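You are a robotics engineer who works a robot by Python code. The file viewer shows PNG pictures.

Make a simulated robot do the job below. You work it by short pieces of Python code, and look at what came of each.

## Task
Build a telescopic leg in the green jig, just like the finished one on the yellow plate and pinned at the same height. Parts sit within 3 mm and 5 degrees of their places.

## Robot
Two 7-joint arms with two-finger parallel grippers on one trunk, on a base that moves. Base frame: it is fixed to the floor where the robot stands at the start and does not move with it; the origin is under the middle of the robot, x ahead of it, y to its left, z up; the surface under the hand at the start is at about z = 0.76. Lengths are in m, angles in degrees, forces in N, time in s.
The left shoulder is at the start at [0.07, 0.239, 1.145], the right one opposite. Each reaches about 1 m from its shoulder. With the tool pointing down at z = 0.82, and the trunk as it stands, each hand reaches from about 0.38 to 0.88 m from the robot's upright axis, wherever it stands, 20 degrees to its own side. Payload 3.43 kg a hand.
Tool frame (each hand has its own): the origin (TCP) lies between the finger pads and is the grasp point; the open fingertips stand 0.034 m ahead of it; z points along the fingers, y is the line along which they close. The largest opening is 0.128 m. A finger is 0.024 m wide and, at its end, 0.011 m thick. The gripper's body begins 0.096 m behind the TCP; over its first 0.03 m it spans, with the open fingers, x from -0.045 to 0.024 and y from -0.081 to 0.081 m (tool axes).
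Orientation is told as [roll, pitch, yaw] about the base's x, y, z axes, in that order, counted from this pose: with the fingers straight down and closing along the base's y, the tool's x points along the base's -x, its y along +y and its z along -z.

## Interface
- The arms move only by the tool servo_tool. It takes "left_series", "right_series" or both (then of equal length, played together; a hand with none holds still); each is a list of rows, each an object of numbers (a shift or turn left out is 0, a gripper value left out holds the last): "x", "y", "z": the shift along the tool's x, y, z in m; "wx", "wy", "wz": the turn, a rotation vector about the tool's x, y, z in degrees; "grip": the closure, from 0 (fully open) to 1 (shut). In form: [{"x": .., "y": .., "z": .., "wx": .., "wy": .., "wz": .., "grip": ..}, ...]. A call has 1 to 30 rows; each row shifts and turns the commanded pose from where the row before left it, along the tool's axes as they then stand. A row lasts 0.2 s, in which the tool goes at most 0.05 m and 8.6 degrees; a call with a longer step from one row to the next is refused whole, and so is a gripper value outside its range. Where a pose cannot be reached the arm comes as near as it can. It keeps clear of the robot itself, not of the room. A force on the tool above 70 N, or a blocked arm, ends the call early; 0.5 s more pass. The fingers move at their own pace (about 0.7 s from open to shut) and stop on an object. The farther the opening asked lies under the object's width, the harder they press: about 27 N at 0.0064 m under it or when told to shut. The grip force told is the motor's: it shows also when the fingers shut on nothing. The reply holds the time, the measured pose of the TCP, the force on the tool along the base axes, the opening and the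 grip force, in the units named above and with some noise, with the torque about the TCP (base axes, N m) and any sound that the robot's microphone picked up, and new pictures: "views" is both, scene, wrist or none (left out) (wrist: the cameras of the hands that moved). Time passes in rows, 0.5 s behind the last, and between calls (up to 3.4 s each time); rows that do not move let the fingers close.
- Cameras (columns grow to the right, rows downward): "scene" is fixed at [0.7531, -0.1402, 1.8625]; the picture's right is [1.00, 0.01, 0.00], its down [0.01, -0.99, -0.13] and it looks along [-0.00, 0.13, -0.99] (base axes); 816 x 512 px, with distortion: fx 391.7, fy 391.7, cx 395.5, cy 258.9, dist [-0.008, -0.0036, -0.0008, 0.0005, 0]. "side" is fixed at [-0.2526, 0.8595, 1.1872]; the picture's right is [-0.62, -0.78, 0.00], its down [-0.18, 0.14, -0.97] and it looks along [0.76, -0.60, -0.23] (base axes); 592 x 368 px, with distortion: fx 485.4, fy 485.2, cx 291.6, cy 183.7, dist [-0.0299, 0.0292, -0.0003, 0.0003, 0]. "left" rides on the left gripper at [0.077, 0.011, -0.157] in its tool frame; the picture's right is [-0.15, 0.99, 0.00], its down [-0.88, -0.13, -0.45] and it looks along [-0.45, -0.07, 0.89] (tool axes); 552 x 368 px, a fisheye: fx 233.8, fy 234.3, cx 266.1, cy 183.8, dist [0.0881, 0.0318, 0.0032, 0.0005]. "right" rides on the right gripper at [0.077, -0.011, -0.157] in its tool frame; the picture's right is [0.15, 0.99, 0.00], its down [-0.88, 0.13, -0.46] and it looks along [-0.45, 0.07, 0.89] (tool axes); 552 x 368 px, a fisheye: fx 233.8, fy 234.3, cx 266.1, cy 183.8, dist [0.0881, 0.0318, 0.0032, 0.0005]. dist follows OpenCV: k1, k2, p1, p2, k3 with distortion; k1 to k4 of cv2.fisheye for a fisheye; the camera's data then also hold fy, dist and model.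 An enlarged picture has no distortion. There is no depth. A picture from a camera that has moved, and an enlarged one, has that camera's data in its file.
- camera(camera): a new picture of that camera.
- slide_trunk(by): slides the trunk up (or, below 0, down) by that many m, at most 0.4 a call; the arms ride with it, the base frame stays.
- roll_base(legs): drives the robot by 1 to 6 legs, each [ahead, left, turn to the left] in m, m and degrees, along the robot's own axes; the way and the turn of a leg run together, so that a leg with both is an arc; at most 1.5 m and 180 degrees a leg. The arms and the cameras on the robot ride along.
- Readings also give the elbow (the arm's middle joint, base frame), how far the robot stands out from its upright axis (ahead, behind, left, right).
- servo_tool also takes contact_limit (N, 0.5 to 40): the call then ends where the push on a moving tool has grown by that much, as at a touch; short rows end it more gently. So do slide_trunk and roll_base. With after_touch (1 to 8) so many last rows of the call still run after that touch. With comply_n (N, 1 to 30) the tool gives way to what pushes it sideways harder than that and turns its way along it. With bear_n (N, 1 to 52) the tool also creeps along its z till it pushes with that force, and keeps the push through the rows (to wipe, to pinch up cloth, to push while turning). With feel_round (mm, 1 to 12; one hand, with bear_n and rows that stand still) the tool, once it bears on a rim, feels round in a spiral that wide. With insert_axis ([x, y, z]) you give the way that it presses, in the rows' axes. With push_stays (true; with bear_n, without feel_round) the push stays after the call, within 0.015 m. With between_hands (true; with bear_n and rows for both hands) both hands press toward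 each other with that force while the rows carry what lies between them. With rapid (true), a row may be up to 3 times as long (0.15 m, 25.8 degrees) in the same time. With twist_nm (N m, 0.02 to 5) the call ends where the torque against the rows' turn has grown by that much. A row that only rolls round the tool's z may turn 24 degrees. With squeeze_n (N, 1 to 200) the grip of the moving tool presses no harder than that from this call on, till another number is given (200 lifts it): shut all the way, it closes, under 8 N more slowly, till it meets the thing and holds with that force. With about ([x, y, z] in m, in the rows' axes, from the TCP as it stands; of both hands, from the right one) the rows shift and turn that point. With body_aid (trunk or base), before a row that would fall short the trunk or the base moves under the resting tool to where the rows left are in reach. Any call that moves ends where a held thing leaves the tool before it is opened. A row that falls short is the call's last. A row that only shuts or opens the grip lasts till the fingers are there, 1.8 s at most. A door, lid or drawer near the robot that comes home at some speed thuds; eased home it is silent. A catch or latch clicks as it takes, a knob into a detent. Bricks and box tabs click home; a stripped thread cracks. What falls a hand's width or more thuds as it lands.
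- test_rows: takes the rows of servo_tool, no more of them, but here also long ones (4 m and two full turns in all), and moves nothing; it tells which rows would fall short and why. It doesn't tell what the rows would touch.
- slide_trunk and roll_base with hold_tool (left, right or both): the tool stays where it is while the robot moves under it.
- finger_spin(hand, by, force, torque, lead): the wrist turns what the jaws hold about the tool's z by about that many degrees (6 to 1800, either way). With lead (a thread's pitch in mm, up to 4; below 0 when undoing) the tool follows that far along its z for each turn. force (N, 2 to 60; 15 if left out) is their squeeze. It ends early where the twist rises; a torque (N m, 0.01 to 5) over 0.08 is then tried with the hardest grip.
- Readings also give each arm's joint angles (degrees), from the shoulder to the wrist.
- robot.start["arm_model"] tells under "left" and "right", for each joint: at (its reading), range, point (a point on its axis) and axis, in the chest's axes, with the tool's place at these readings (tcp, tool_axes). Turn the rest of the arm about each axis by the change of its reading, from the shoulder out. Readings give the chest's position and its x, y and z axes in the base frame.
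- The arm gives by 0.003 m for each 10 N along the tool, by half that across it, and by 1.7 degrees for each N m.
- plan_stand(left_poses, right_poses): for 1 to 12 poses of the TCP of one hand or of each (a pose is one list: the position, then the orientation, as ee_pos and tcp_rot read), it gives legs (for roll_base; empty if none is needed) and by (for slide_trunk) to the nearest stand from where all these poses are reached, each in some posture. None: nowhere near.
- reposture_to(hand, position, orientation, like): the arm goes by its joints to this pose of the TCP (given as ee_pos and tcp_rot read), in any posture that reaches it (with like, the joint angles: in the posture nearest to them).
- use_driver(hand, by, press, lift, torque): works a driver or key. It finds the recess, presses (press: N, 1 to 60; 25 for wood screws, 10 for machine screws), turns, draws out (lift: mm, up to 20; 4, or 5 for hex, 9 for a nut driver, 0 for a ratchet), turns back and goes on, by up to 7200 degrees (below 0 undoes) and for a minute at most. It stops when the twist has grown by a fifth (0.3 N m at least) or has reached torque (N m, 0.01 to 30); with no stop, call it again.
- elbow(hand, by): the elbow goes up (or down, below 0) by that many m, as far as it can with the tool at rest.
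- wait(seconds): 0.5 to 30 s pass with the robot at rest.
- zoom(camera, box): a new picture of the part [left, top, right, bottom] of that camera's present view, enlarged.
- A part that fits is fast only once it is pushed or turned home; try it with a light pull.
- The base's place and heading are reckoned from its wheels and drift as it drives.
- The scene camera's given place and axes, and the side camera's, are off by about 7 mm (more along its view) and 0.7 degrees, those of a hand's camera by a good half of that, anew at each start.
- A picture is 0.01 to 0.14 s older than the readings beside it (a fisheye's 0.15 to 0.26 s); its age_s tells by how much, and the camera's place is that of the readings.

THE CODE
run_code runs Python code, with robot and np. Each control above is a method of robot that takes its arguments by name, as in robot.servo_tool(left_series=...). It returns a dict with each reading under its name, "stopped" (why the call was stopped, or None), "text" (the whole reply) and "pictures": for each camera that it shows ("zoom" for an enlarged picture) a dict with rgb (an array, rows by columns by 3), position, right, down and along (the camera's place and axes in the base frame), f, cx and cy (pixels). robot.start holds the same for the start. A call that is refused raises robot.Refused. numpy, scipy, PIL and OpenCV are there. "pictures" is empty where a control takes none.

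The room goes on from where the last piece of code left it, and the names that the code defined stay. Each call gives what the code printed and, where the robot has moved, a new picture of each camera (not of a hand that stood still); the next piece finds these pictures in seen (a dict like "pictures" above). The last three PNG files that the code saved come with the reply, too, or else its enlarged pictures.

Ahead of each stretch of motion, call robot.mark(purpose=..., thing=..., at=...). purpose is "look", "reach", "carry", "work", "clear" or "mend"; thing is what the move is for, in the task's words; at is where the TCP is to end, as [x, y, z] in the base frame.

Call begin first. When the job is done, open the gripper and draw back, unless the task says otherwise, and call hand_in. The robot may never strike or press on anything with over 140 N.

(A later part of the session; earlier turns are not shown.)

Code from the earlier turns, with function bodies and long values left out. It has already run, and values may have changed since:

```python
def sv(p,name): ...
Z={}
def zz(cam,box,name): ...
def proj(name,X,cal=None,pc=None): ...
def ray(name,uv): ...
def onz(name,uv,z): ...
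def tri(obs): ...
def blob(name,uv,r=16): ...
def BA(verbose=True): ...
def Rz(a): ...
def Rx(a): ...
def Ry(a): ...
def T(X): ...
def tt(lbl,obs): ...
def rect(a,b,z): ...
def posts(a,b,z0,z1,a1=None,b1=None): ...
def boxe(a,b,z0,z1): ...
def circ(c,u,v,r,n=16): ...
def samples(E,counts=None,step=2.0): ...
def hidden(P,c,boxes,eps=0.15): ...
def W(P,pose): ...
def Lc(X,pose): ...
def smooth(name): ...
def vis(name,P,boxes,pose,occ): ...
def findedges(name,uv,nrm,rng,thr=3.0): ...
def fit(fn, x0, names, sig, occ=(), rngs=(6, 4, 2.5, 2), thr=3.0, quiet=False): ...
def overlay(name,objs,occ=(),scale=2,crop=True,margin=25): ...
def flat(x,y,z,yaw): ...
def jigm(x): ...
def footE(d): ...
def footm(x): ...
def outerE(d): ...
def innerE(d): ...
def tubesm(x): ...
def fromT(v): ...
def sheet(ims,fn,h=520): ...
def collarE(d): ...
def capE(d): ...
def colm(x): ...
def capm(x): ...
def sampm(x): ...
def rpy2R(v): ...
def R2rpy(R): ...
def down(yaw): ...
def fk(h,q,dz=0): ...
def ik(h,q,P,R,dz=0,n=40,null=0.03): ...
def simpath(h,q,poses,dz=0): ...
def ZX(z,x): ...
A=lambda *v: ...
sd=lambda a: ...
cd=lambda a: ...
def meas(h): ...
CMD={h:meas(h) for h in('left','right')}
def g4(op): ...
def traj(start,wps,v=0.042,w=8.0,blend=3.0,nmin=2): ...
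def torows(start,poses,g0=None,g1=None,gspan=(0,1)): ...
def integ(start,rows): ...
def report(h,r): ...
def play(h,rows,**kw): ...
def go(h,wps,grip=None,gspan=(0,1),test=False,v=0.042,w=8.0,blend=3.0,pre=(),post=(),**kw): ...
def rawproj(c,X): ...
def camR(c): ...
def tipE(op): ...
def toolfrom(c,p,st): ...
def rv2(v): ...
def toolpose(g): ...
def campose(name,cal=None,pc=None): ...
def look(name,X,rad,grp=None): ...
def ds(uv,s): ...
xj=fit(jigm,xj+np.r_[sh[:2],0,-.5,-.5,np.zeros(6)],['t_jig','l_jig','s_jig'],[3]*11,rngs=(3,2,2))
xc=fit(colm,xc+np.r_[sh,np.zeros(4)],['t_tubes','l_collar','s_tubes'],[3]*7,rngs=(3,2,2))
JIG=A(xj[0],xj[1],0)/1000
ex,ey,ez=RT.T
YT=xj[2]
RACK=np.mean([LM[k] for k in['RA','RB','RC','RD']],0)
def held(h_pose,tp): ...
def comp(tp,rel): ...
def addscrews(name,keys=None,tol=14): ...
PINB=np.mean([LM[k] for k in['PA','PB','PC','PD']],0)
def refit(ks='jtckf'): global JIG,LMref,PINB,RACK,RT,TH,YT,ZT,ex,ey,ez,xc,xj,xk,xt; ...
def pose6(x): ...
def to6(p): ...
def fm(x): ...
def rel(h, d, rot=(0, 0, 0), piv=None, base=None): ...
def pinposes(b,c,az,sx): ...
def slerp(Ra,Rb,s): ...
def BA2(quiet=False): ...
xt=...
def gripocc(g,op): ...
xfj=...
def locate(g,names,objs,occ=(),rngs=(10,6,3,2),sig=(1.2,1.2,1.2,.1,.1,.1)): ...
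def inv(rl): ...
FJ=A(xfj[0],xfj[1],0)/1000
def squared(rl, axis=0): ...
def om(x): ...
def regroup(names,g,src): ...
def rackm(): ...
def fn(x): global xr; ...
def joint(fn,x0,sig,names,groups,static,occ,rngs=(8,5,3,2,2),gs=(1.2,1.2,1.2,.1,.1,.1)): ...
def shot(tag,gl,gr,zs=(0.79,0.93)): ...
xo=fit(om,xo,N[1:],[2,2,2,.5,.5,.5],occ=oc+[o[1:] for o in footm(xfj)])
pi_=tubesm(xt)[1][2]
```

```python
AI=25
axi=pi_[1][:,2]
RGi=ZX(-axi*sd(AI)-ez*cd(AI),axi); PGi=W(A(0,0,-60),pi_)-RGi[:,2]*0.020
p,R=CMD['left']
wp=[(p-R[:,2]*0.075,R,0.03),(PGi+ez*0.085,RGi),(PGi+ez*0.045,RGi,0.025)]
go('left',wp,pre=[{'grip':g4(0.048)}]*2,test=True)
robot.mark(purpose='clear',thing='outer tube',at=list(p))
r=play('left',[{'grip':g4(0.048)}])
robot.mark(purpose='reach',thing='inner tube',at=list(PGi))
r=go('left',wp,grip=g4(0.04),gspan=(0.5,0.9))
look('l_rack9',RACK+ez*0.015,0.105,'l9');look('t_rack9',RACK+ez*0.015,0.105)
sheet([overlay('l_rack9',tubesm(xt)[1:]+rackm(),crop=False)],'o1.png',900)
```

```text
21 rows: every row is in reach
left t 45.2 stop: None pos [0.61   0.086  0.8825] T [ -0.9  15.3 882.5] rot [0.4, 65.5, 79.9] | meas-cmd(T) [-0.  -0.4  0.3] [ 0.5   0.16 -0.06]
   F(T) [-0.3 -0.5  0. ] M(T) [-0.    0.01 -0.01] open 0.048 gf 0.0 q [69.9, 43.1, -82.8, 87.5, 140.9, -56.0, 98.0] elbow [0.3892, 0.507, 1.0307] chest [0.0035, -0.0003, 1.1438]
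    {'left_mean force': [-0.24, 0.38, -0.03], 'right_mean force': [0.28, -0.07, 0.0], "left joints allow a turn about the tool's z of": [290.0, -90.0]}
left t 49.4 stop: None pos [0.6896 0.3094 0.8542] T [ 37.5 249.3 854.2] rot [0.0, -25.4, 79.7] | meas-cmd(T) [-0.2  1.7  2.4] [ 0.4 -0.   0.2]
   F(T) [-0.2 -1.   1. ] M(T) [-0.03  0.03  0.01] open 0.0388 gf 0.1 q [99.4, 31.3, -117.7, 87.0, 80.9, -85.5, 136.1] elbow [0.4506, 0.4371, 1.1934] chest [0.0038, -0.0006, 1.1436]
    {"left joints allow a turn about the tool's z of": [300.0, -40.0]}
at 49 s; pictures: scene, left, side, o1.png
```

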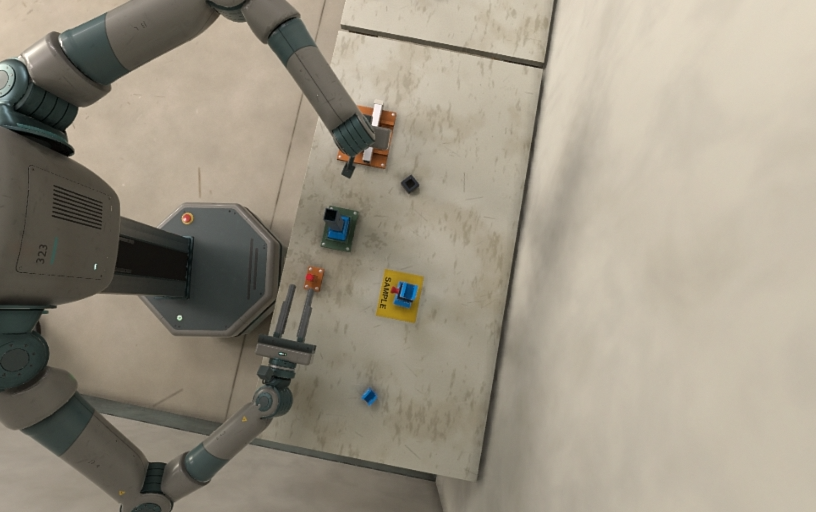

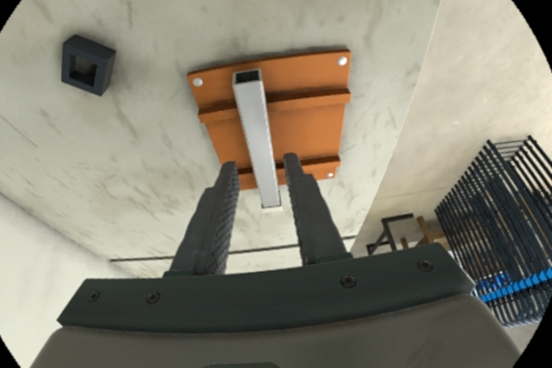

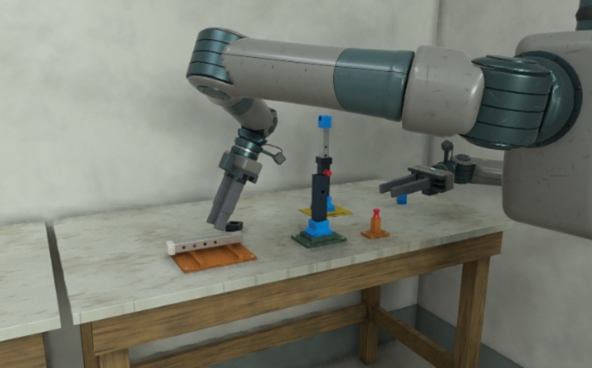

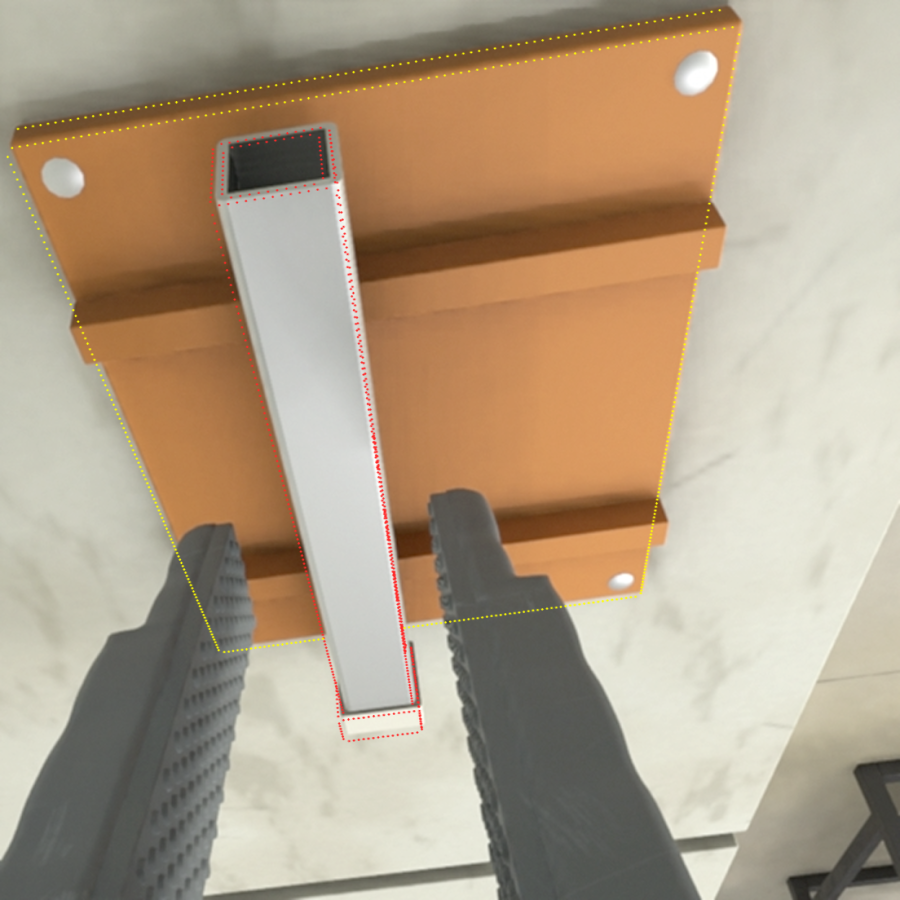

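```python
addscrews('l_rack9')
look('s_rack9',W(A(0,0,-90),pi_),0.1);look('l_col9',xc[:3]/1000-ez*0.01,0.04,'l9')
look('s_o9',[JIG+ez*0.79,JIG+ez*0.91],0.035);look('s_o9b',JIG+ez*0.9,0.045);look('t_o9',[JIG+ez*0.79,JIG+ez*0.93],0.05)
look('r_o9',[JIG+ez*0.79,JIG+ez*0.84],0.04,'r9');look('r_o9b',[JIG+ez*0.79,JIG+ez*0.92],0.03,'r9');look('r_pin9',[PINB,PINB+ez*0.05],0.035,'r9')
for n in['r_o9','r_pin9']: addscrews(n)
LM=BA2(True);refit()
def upm(x): return [outerE(xt[4:9])+(flat(x[0],x[1],x[2],x[3]),),footE(xfj[4:])+(flat(x[0],x[1],768,x[3]),)]
xu=fit(upm,np.r_[FJ[:2]*1000,779.5,YT],['s_o9','s_o9b','t_o9','r_o9','r_o9b'],[2,2,2,1],occ=[gripocc('r9',35),jigm(xj)[0][1:]]); print(T(xu[:3]/1000))
xo=fit(om,np.r_[T(xu[:3]/1000),0,0,0],['s_o9','s_o9b','t_o9','r_o9','r_o9b'],[2,2,2,1,1,1],occ=[gripocc('r9',35),upm(xu)[1][1:]])
def im0(x): return [innerE(x[4:])+((x[:3]/1000,Rz(np.radians(x[3]))@Rx(np.pi/2)),)]
xi=fit(im0,xt[9:],['s_rack9','l_rack9','t_rack8','l_tubes','l_rack1','t_tubes'],[2]*12,occ=[gripocc('l9',40)],rngs=(4,3,2,2))
sheet([overlay('s_rack9',im0(xi))],'o1.png',500);sheet([overlay(n,upm(xu)) for n in['s_o9b','r_o9b','t_o9']],'o2.png',700)
pi_=im0(xi)[0][2];axi=pi_[1][:,2]
RGi=ZX(-axi*sd(AI)-ez*cd(AI),axi); PGi=W(A(0,0,-60),pi_)-RGi[:,2]*0.020
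CMD['left']=toolpose('l9')
r=go('left',[(PGi+ez*0.025,RGi),(PGi,RGi,0.012)],v=0.018,blend=2)
look('l_rack10',RACK+ez*0.015,0.105,'l10');look('s_rack10',W(A(0,0,-90),pi_),0.1)
sheet([overlay('l_rack10',im0(xi)+rackm(),crop=False),overlay('s_rack10',im0(xi))],'o3.png',600)
```

```text
l_rack9 {'RA': ([1.7, -2.8], np.float64(1.04)), 'RB': ([1.3, -2.8], np.float64(0.95)), 'RD': ([3.9, -3.0], np.float64(1.02))}
r_o9 {'RB': ([-0.9, -2.3], np.float64(1.26)), 'RD': ([-1.6, -2.4], np.float64(1.1)), 'JA': ([-1.9, -2.4], np.float64(0.91))}
r_pin9 {'JB': ([-2.0, -3.1], np.float64(0.9)), 'PA': ([-0.9, -2.1], np.float64(0.96)), 'PB': ([-1.4, -2.7], np.float64(0.92)), 'PD': ([-0.0, -2.5], np.float64(0.98))}
tip [33.6373  0.86   11.6291] rms 0.5722495682868961 max 2.6239101262516824
s [ 1.71  3.88 -6.24  0.08  0.59 -0.46]
t [-0.92  3.39 23.2  -0.53  0.72 -0.42]
l [ 2.33 -5.93  7.88 -0.05  0.55  0.29]
r [-0.74 -4.57  3.85  0.21  0.02  0.13]
l0 [-0.58 -0.43 -0.38  0.02 -0.03  0.05] [0.6167 0.1763 1.0937] 
r0 [-0.42  0.14 -0.14 -0.01  0.01  0.02] [ 0.4651 -0.2371  1.0081] 
r1 [ 0.28 -0.41  0.12 -0.01 -0.   -0.01] [ 0.6553 -0.4483  0.8868] [-2.6 -0.6  1.8]
l1 [ 0.4  -0.03 -1.21  0.02 -0.   -0.02] [0.6519 0.3987 0.8637] [-0.7  0.6 -1.6]
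r4 [ 0.08  1.18  0.34  0.03 -0.01 -0.  ] [0.6097 0.0726 0.8516] [1.1 1.5 0.6]
r5 [-0.4  -0.35  0.22 -0.    0.03  0.01] [0.6072 0.0706 0.8291] [-1.7 -0.2 -0.9]
r6 [-0.2   0.27  0.29 -0.01  0.03  0.03] [ 0.5302 -0.1301  0.8816] [-0.9 -2.1  1.3]
l9 [ 0.78 -0.06  1.43 -0.   -0.   -0.01] [0.69   0.3087 0.8553] [0.5 1.  3.5]
r9 [ 0.12 -0.11 -0.47 -0.02  0.01 -0.03] [ 0.531  -0.1297  0.8803] [-0.1 -1.7 -0. ]
fit [608.02  70.83 -10.24 778.85 767.34  23.14  32.7   29.69  38.82  41.4   58.72] sd [0.03 0.03 0.05 0.05 0.05 0.06 0.08 0.05 0.05 0.04 0.04] n 1723 med 0.44
fit [607.41  70.89 779.07 -10.78] sd [0.01 0.02 0.02 0.05] n 1766 med 0.47
[ -0.6146  -0.0532 779.0724]
fit [ -0.81  -0.49 779.06  -0.16   0.11  -0.73] sd [0.04 0.08 0.02 0.04 0.02 0.06] n 1022 med 0.44
fit [679.91 257.31 788.27 -10.51  10.86 166.09 178.93  12.54  70.12  25.     4.11   8.84] sd [0.03 0.05 0.04 0.02 0.02 0.08 0.08 0.04 0.16 0.08 0.06 0.06] n 1587 med 0.39
left t 51.0 stop: None pos [0.689  0.3085 0.8042] T [ 37.2 248.3 804.2] rot [0.0, -24.9, 79.3] | meas-cmd(T) [-0.4  0.4 -2.2] [-0.1   0.   -0.19]
   F(T) [ 0.3 -1.4  0.4] M(T) [-0.01  0.02  0.01] open 0.0388 gf 0.1 q [95.2, 30.4, -118.8, 85.4, 78.5, -81.7, 137.0] elbow [0.4555, 0.4345, 1.1612] chest [0.0039, -0.0006, 1.1436]
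    {"left joints allow a turn about the tool's z of": [310.0, -30.0]}
at 51 s; pictures: scene, left, side, o1.png, o2.png, o3.png
```

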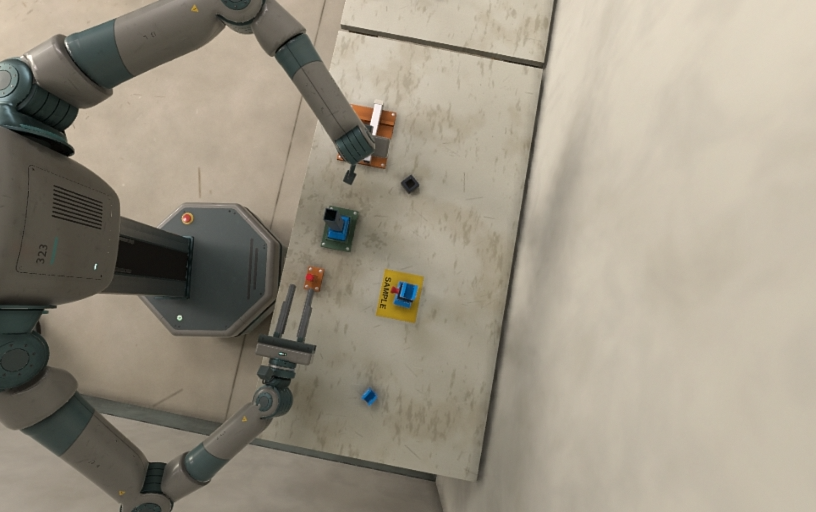

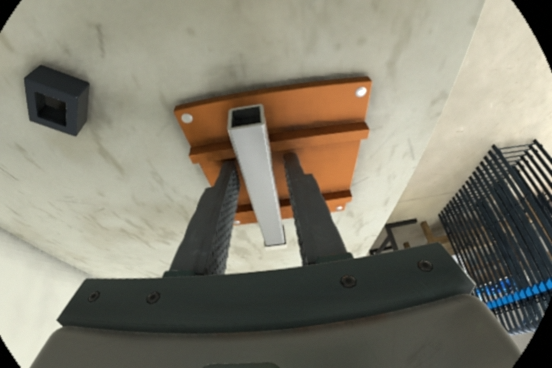

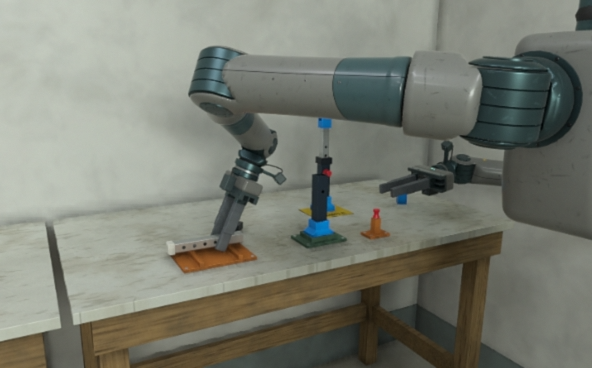

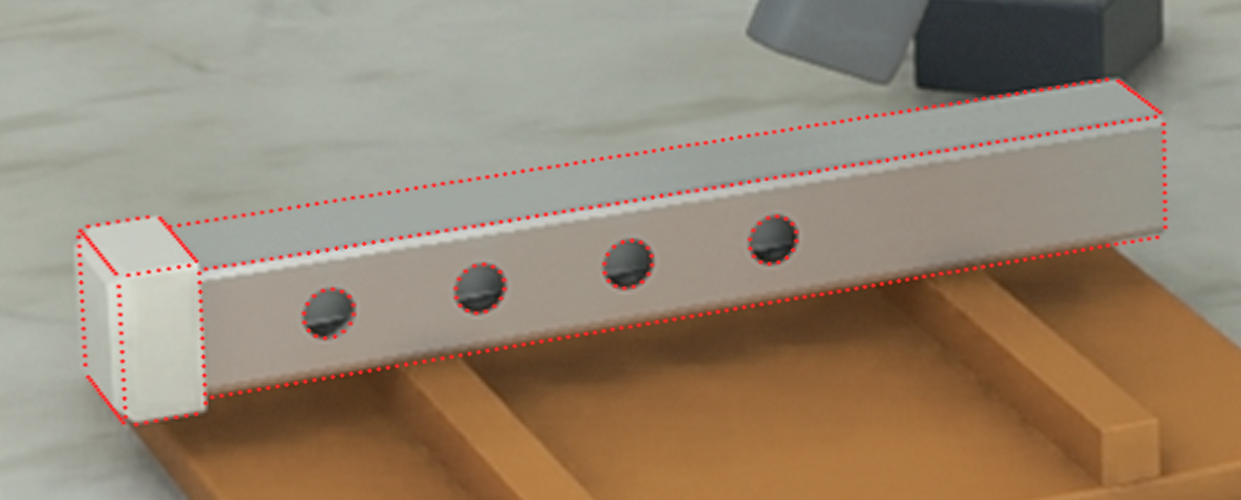

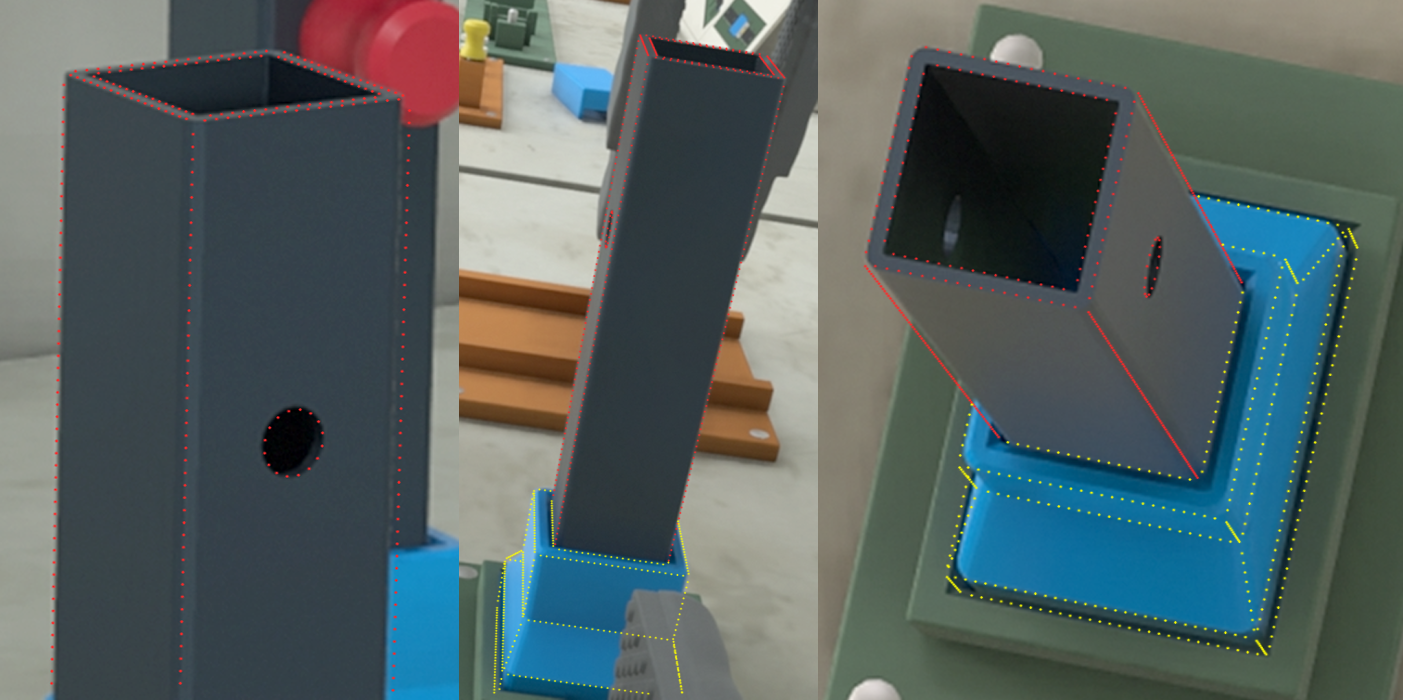

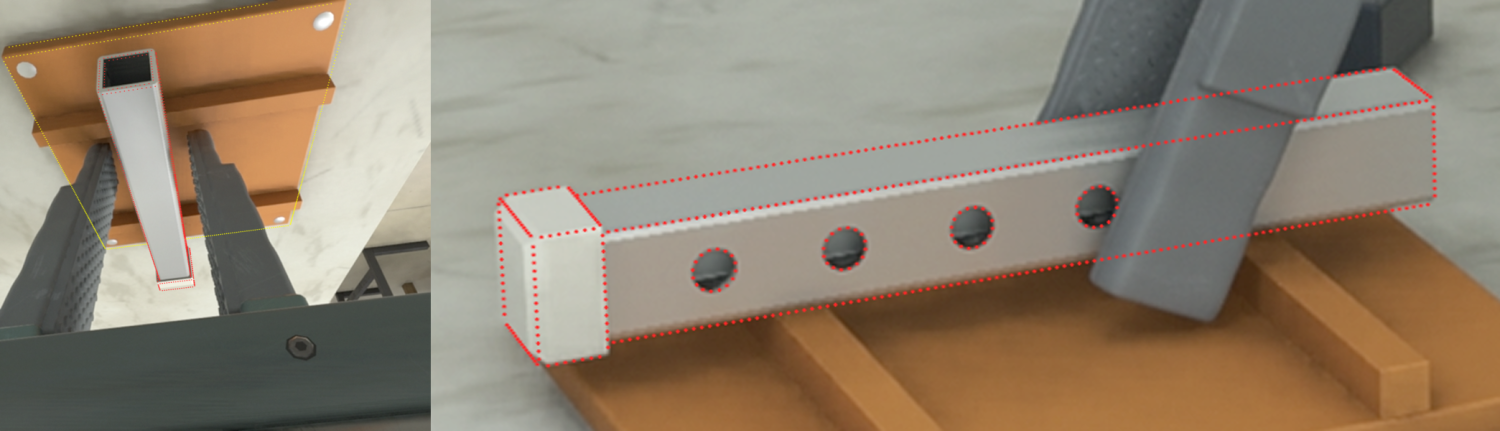

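```python
locate('l10',['l_rack10'],im0(xi)+rackm(),[gripocc('l10',40)],rngs=(7,5,3,2))
r=play('left',[{'grip':1.0}])
assert 0.018<r['left_opening']<0.024
relI=held(pi_,toolpose('l10')); print(relI)
z=relI[1][:,2]*A(1,0,1); z/=np.linalg.norm(z); y=A(0,np.sign(relI[1][1,0]),0)
relI=(relI[0]*A(1,0,1),np.array([y,np.cross(z,y),z]).T)
OT=W(A(0,0,150.3),pose6(xo)); print(T(OT))
tgt=comp((OT+ez*0.192,Rz(np.radians(xu[3]+0.1))),inv(relI))
CMD['left']=toolpose('l10'); p,R=CMD['left']
wp=[(p+ez*0.06,R,0.03),(fromT([20,150,1020]),slerp(R,tgt[1],0.5)),(tgt[0]+ez*0.03,tgt[1]),tgt+(0.02,)]
go('left',wp,test=True,blend=2.5)
robot.mark(purpose='carry',thing='inner tube',at=list(tgt[0]-ez*0.087))
r=go('left',wp,blend=2.5)
def shot2(tag,gl,gr,X,rad):
    look('l_'+tag,X,rad,gl);look('r_'+tag,X,rad,gr);look('s_'+tag,X,rad);look('t_'+tag,X,rad)
    return [c+'_'+tag for c in 'lrst']
N=shot2('i11','l11','r11',OT+ez*0.005,0.045); N2=shot2('i11b','l11','r11',[JIG+ez*0.8,OT+ez*0.18],0.04); look('r_i11c',[JIG+ez*0.79,JIG+ez*0.84],0.04,'r11')
def innerE2(d):
    E,B=innerE(d); return E+rect(10.5,10.5,-182),B
def im(x): return [innerE2(xi[4:])+((pose6(x)[0]+pose6(x)[1][:,2]*0.182,pose6(x)[1]),)]   # x: pose of plug's bottom
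pp=comp(toolpose('l11'),relI); xn=to6((pp[0]-pp[1][:,2]*0.182,pp[1])); print(xn)
sheet([overlay(n,im(xn)+om(xo)) for n in N],'o1.png',700)
sheet([overlay(n,im(xn)+om(xo)) for n in N2],'o2.png',700)
```

```text
fit [-0.65 -0.3   1.96  0.04  0.25  0.02] sd [0.05 0.06 0.09 0.04 0.05 0.03] n 642 med 0.3
l10 T [ 37.  247.  806.1] true-cmd [-0.6 -0.9 -0.3]
left t 51.6 stop: None pos [0.6889 0.3087 0.8042] T [ 37.1 248.5 804.2] rot [0.1, -24.9, 79.3] | meas-cmd(T) [-0.5  0.6 -2.2] [-0.1   0.09 -0.15]
   F(T) [-0.6  0.1 -0.7] M(T) [ 0.02 -0.01  0.  ] open 0.0219 gf 26.9 q [95.2, 30.4, -118.9, 85.4, 78.5, -81.7, 137.0] elbow [0.4555, 0.4345, 1.1612] chest [0.0039, -0.0006, 1.1436]
    {'left_mean force': [-0.28, -0.44, -0.2], 'right_mean force': [-0.35, -0.08, -0.07], "left joints allow a turn about the tool's z of": [310.0, -30.0]}
(array([ 0.0535, -0.0009, -0.0052]), array([[-0.0058, -0.4213,  0.9069],
       [-1.    ,  0.0046, -0.0043],
       [-0.0024, -0.9069, -0.4213]]))
[ -0.5223  -0.0807 929.3559]
18 rows: every row is in reach
left t 55.6 stop: None pos [0.6123 0.0876 1.0692] T [   1.2   17.3 1069.2] rot [-0.6, 64.9, 79.1] | meas-cmd(T) [ 1.6 -0.5 -1.5] [ 0.18 -0.26  0.32]
   F(T) [ 0.4  0.3 -2.6] M(T) [ 0.05 -0.02  0.  ] open 0.0219 gf 26.8 q [85.5, 45.2, -78.8, 92.8, 142.7, -61.3, 115.2] elbow [0.3973, 0.5192, 1.126] chest [0.0048, -0.0004, 1.1455]
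    {"left joints allow a turn about the tool's z of": [310.0, -70.0]}
[  1.7844   0.1926 938.5907   0.2006  -0.3374  -0.018 ]
at 56 s; pictures: scene, left, side, o1.png, o2.png
```

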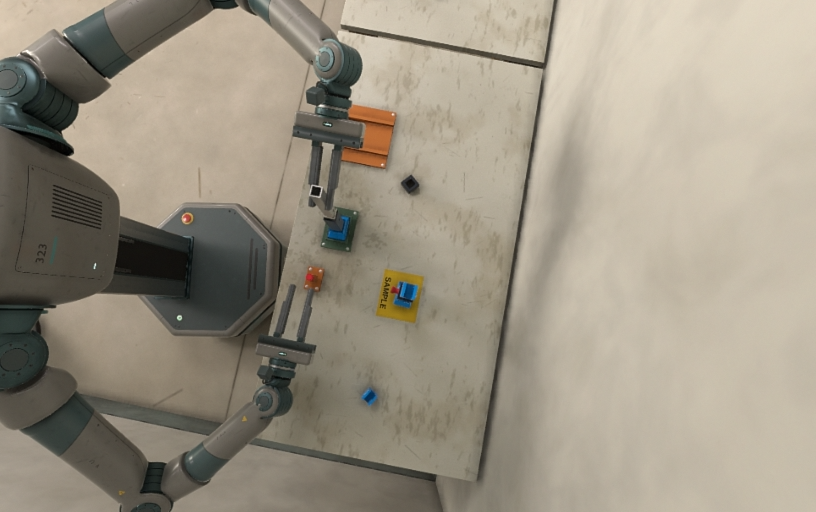

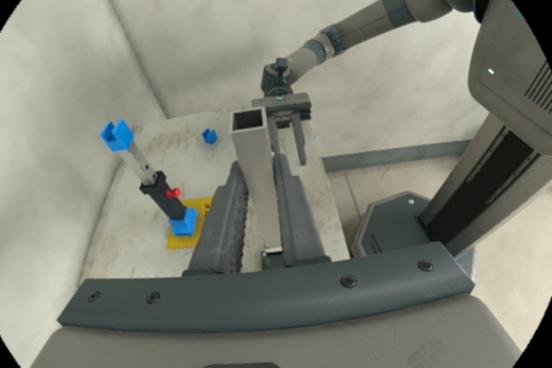

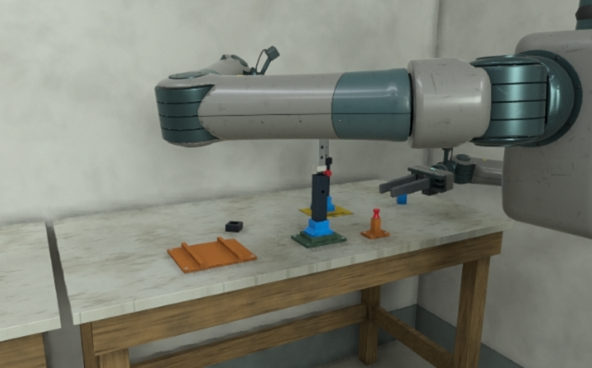

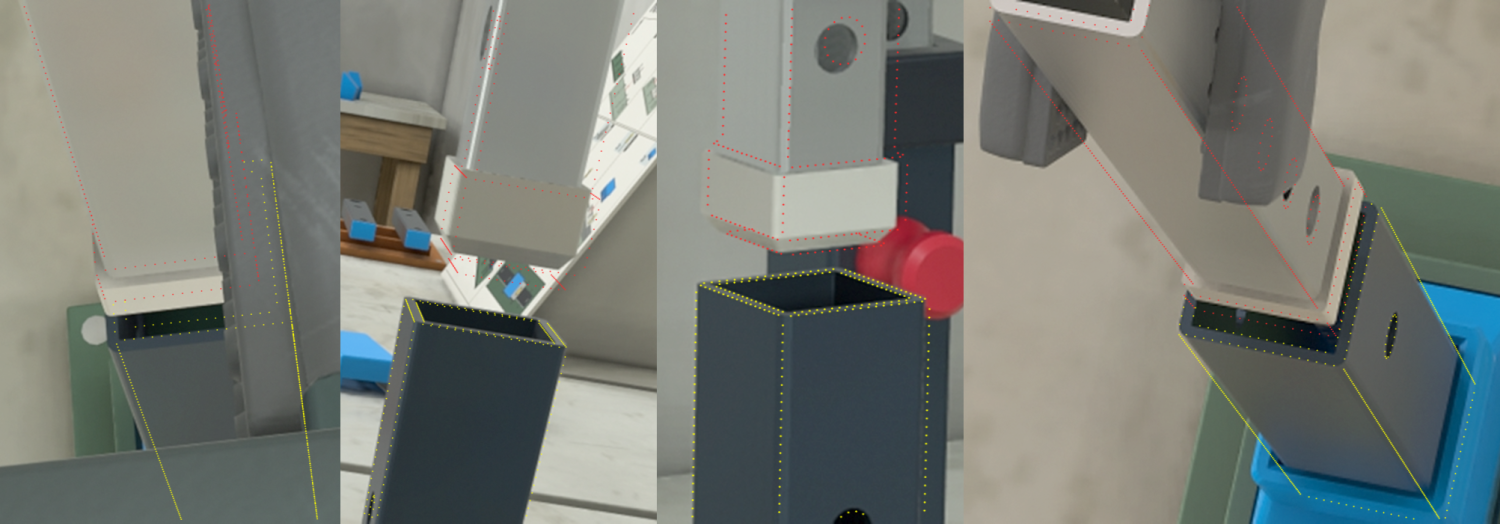

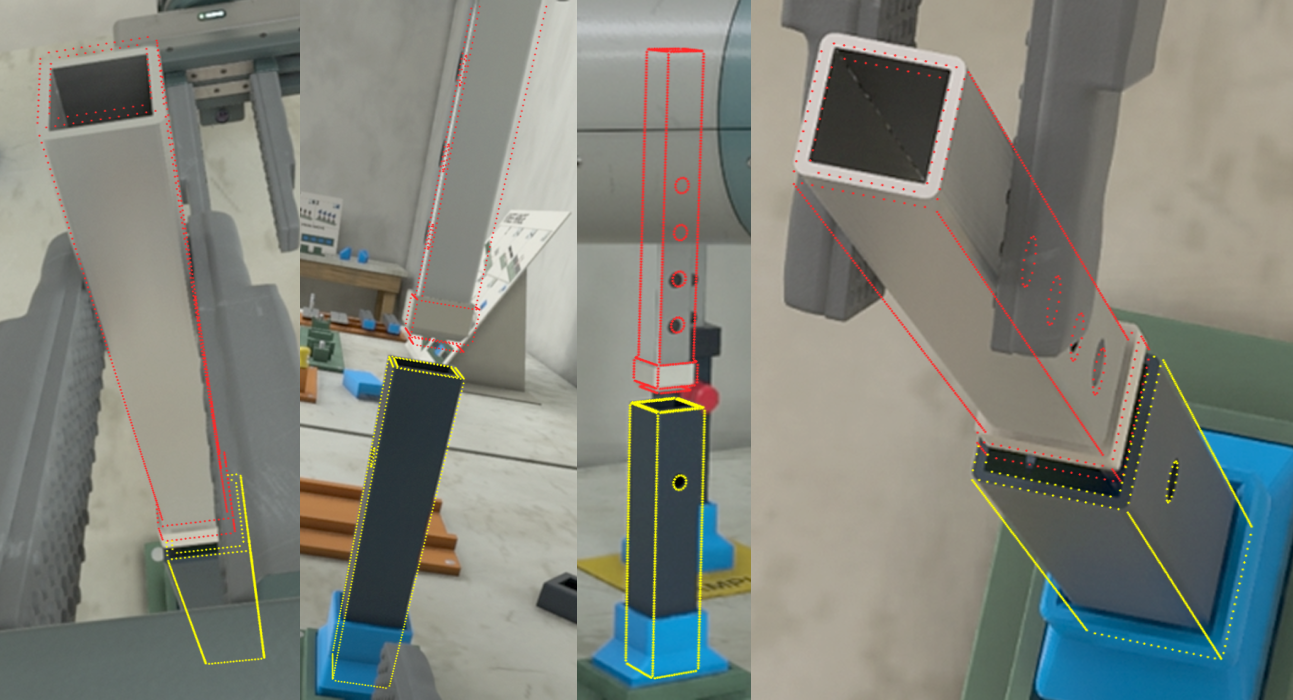

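```python
oc=[gripocc('l11',23),gripocc('r11',35)]
NN=['r_i11','s_i11','t_i11','r_i11b','t_i11b','r_i11c']
xx=joint(lambda x:im(x[:6])+om(x[6:]),np.r_[xn+A(-1,1.8,-.8,.1,.1,0),xo],[2,2,2,.5,.5,.5,.5,.5,.3,.2,.2,.5],NN,['r11'],upm(xu)[1:]+jigm(xj)+rackm(),oc)
xn,xo=xx[:6],xx[6:]; OT=W(A(0,0,150.3),pose6(xo)); print(T(OT))
sheet([overlay(n,im(xn)+om(xo),oc) for n in N[1:]],'o1.png',700)
sheet([overlay(n,im(xn)+om(xo),oc) for n in N2],'o2.png',700)
```

```text
fit [  1.26   2.45 937.43   0.18  -0.29  -1.88  -1.01  -1.   779.13  -0.29   0.17  -0.76  -0.57  -0.65  -0.1   -0.02   0.08  -0.15] sd [0.04 0.04 0.04 0.02 0.02 0.09 0.04 0.08 0.03 0.04 0.02 0.06 0.04 0.09 0.06 0.01 0.01 0.01] n 3887 med 0.43
r11 T [ -40.4 -211.2  880.7] true-cmd [-0.2 -1.9  0.4]
[ -0.5491  -0.2503 929.4238]
at 56 s; pictures: o1.png, o2.png
```

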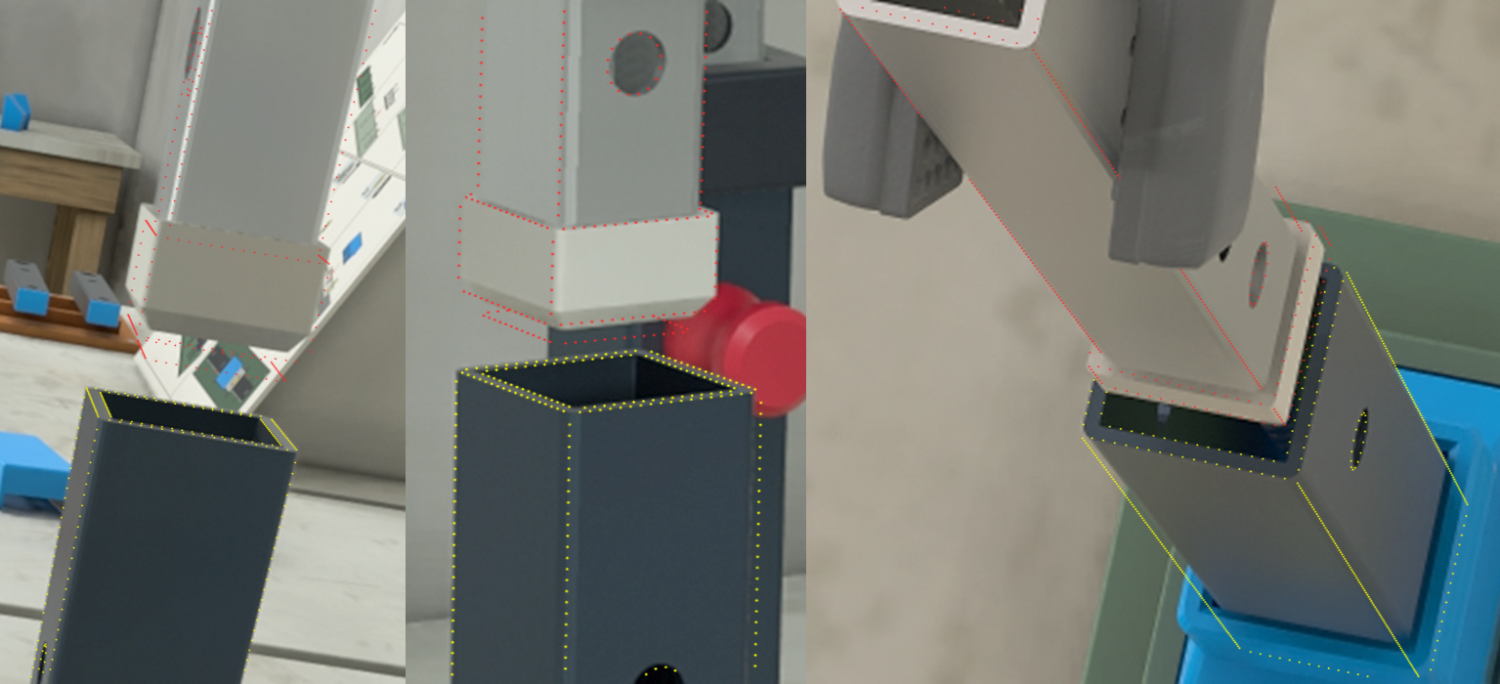

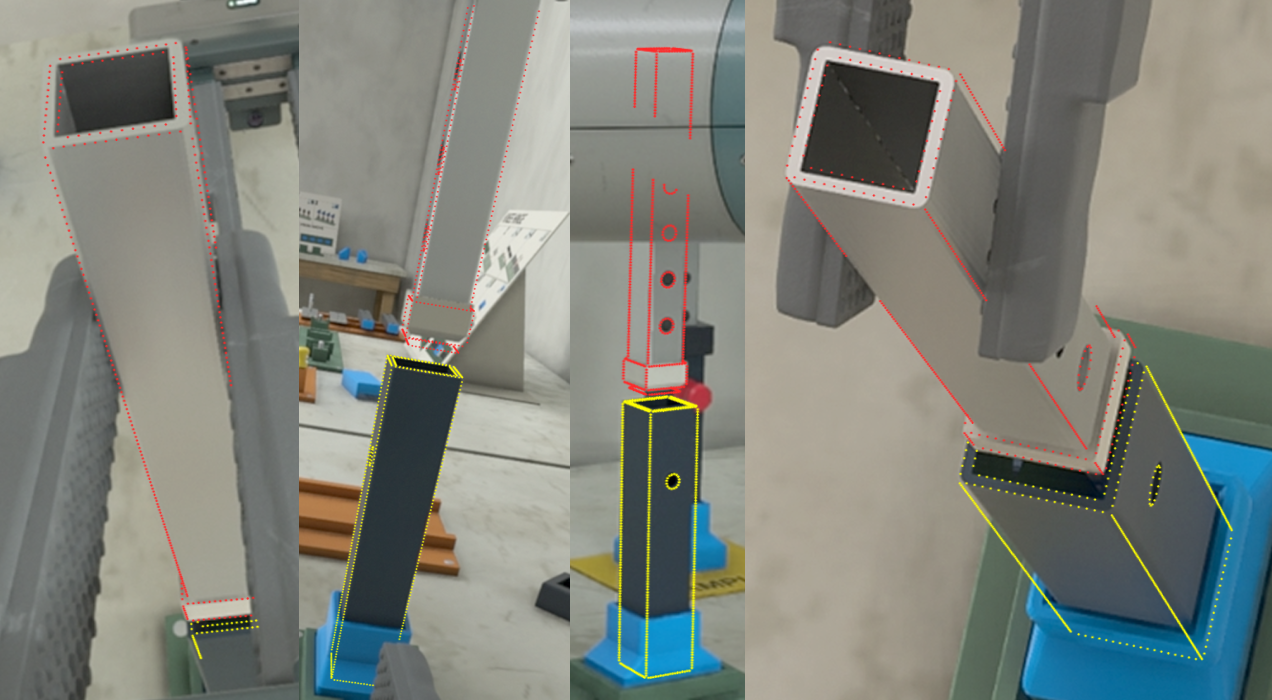

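```python
def samples(E,counts=None,step=2.0):
    if counts is None: counts=[max(1,int(np.linalg.norm(e[1]-e[0])/step)-1) for e in E]
    a=np.array([e[0] for e in E]);b=np.array([e[1] for e in E]); c=np.array(counts)
    ii=np.repeat(np.arange(len(E)),c); t=(np.arange(c.sum())-np.repeat(np.cumsum(c)-c,c)+1)/(c[ii]+1)
    d=(b-a)[ii]; P=a[ii]+d*t[:,None]
    global _NRM; _NRM=np.array([e[2] if len(e)>2 else (0,0,0) for e in E],float)[ii]
    return P,d/np.linalg.norm(d,axis=1)[:,None],counts
def vis(name,P,boxes,pose,occ):
    Nn=_NRM; c,_=campose(name); cl=Lc(c,pose); X=W(P,pose); h=hidden(P+0.7*Nn,cl,boxes)
    v=cl-P; v[:,2]=0; v/=np.linalg.norm(v,axis=1)[:,None]; h|=abs((v*Nn).sum(1))>np.sin(np.radians(11.25))
    for ob,op in occ: h|=hidden(Lc(X,op),Lc(c,op),ob)
    uv=proj(name,X); H,Wd=Z[name]['rgb'].shape[:2]
    if 'ymin' in Z[name]: h|=uv[:,1]<Z[name]['ymin']
    return ~h&(uv[:,0]>4)&(uv[:,1]>4)&(uv[:,0]<Wd-5)&(uv[:,1]<H-5)
def rposts(a,b,z0,z1,r):
    E=[]
    for t in np.radians(11.25+22.5*np.arange(16)):
        n=A(np.cos(t),np.sin(t),0); c=np.sign(n)*A(a-r,b-r,0)+r*n; E.append((c+A(0,0,z0),c+A(0,0,z1),n))
    return E
def outerE(d=None):
    return (rposts(15,15,30,150,2)+rect(14.9,14.9,150)+rect(13,13,150)+circ([15,0,110],[0,1,0],[0,0,1],4.1)+circ([-15,0,110],[0,1,0],[0,0,1],4.1),[(15,15,0,150)])
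def innerE2(d=None):
    E=rect(10.9,10.9,0)+rect(9,9,0)+rposts(11,11,-166,0,1.8)+rposts(12.6,12.6,-177,-166,1.5)+rect(12.6,12.6,-166)+rect(12.6,12.6,-177)+rect(10.5,10.5,-180)
    for i in range(4):
        for s in(-1,1): E+=circ([s*11,0,-70-i*25],[0,1,0],[0,0,1],4.1)
    return (E,[(11,11,-166,0),(12.6,12.6,-177,-166),(10.5,10.5,-180,-177)])
def im(x): return [innerE2()+((pose6(x)[0]+pose6(x)[1][:,2]*0.180,pose6(x)[1]),)]
def footE2():
    a,b,h1,h2,h3,n,s=23,32,15.6,25.5,44.5,20,15.2
    return (rect(a,b,h1)+rposts(a,b,0,h1,2.5)+rposts(n,n,h2,h3,2.5)+rect(n,n,h2)+rect(n,n,h3),[(a,b,0,h1),(n,n,h1,h3)])
def legm(x): p=pose6(x); return [outerE()+(p,),footE2()+((p[0]-p[1][:,2]*0.0114,p[1]),)]
def om(x): return legm(x)[:1]
xx=joint(lambda x:im(x[:6])+legm(x[6:]),np.r_[xn+A(0,0,2,0,0,1),-0.6,-0.2,779.4,0,0,-0.5],[2,2,2,.5,.5,1,.5,.5,.3,.1,.1,.5],NN,['r11'],jigm(xj)+rackm(),oc,rngs=(6,4,3,2))
xn,xo=xx[:6],xx[6:]; OT=W(A(0,0,150),pose6(xo)); print(T(OT))
sheet([overlay(n,im(xn)+om(xo),oc) for n in N[1:]],'o1.png',700)
```

```text
fit [  1.03   2.01 939.32   0.22  -0.27  -0.38  -0.63   0.08 779.47   0.05   0.04  -0.09  -0.52  -0.68   0.02  -0.04   0.04  -0.13] sd [0.03 0.03 0.03 0.02 0.02 0.16 0.03 0.03 0.03 0.02 0.01 0.06 0.05 0.08 0.06 0.01 0.01 0.01] n 3686 med 0.39
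r11 T [ -40.4 -211.3  880.8] true-cmd [-0.2 -1.9  0.5]
[ -0.5371  -0.041  929.4691]
at 56 s; pictures: o1.png
```

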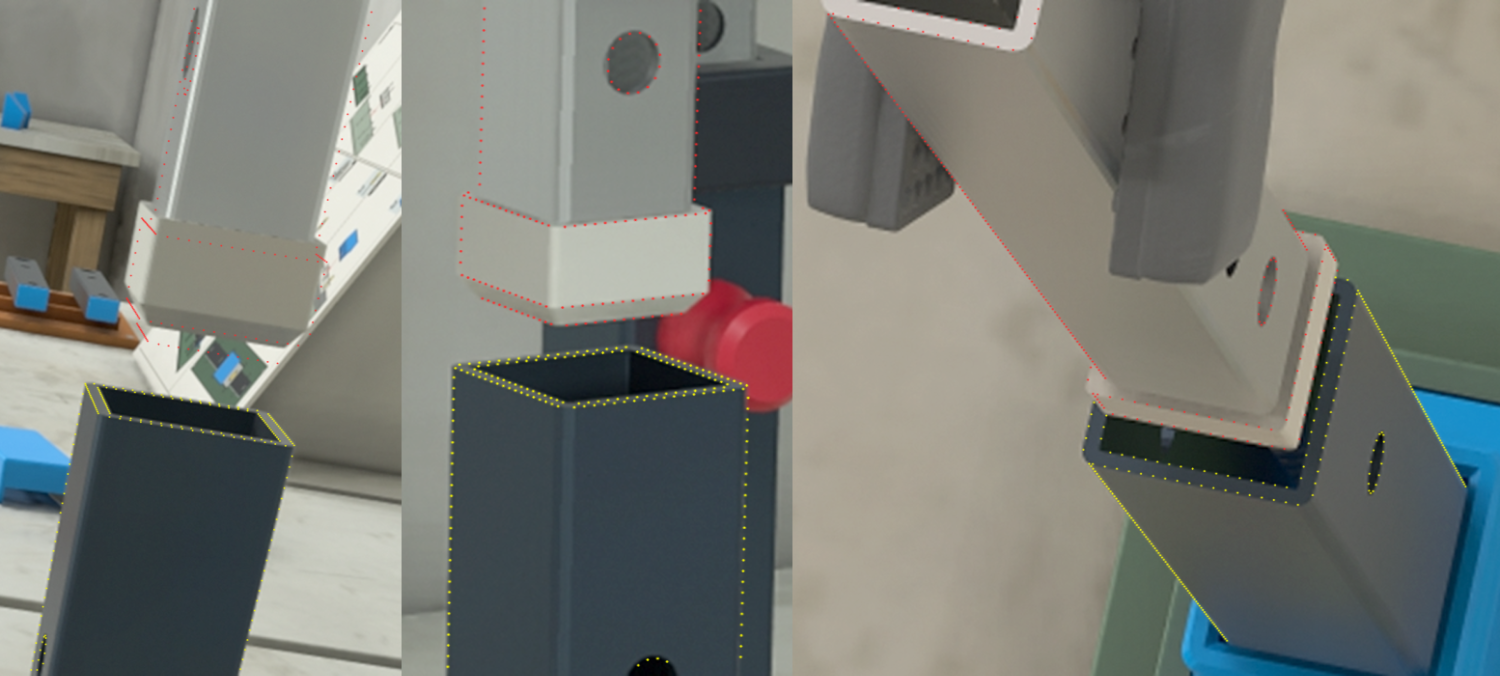

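```python
CMD['left']=toolpose('l11'); piv=pose6(xn)[0]; ro=(-0.2,0.3,0.25); dx,dy=-1.6,-2.1
robot.mark(purpose='carry',thing='inner tube',at=list(rel('left',(dx,dy,-84.8),ro,piv)[0]))
r=go('left',[rel('left',(dx,dy,-6),ro,piv)+(0.003,),rel('left',(dx,dy,-16),ro,piv)+(0.0035,),rel('left',(dx,dy,-84.5),ro,piv)],v=0.005,blend=1,contact_limit=6)
HC=W(A(0,0,110),pose6(xo))
N=shot2('i12','l12','r12',[HC,OT],0.035); N2=shot2('i12b','l12','r12',[JIG+ez*0.8,OT+ez*0.1],0.04); look('r_i12c',[JIG+ez*0.79,JIG+ez*0.84],0.04,'r12')
look('r_pin12',[PINB,PINB+ez*0.05],0.035,'r12')
oc=[gripocc('l12',23),gripocc('r12',35)]
xx=joint(lambda x:im(x[:6])+legm(x[6:]),np.r_[-.5,0,854.8,0,0,0,xo],[1,1,2,.5,.5,1,.5,.5,.3,.3,.3,.5],['r_i12','s_i12','t_i12','r_i12b','t_i12b','r_i12c'],['r12'],jigm(xj)+rackm(),oc,rngs=(7,4,3,2))
xn,xo=xx[:6],xx[6:]
sheet([overlay(n,im(xn)+om(xo),oc) for n in N[1:]],'o1.png',700);sheet([overlay(n,im(xn)+om(xo),oc) for n in N2],'o2.png',700)
```

```text
left t 60.0 stop: None pos [0.6117 0.087  0.9839] T [  0.7  16.6 983.9] rot [0.0, 65.5, 79.8] | meas-cmd(T) [ 0.7  0.6 -1.5] [-0.42  0.04 -0.14]
   F(T) [ 1.7 -1.7 -2.6] M(T) [ 0.01 -0.1   0.01] open 0.0219 gf 26.9 q [78.0, 45.1, -80.5, 92.4, 141.3, -58.1, 108.0] elbow [0.3879, 0.5218, 1.0813] chest [0.0044, 0.0001, 1.1445]
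    {"left joints allow a turn about the tool's z of": [300.0, -80.0]}
fit [ -0.64  -0.29 853.63  -0.24  -0.1   -0.26  -0.56   0.02 779.42   0.07  -0.04  -0.19  -0.02  -0.44  -0.1   -0.06   0.    -0.08] sd [0.1  0.12 0.11 0.04 0.04 0.18 0.03 0.03 0.04 0.02 0.02 0.06 0.05 0.1  0.09 0.01 0.02 0.01] n 3312 med 0.4
r12 T [ -39.9 -211.1  880.6] true-cmd [ 0.3 -1.8  0.3]
at 60 s; pictures: scene, left, side, o1.png, o2.png
```

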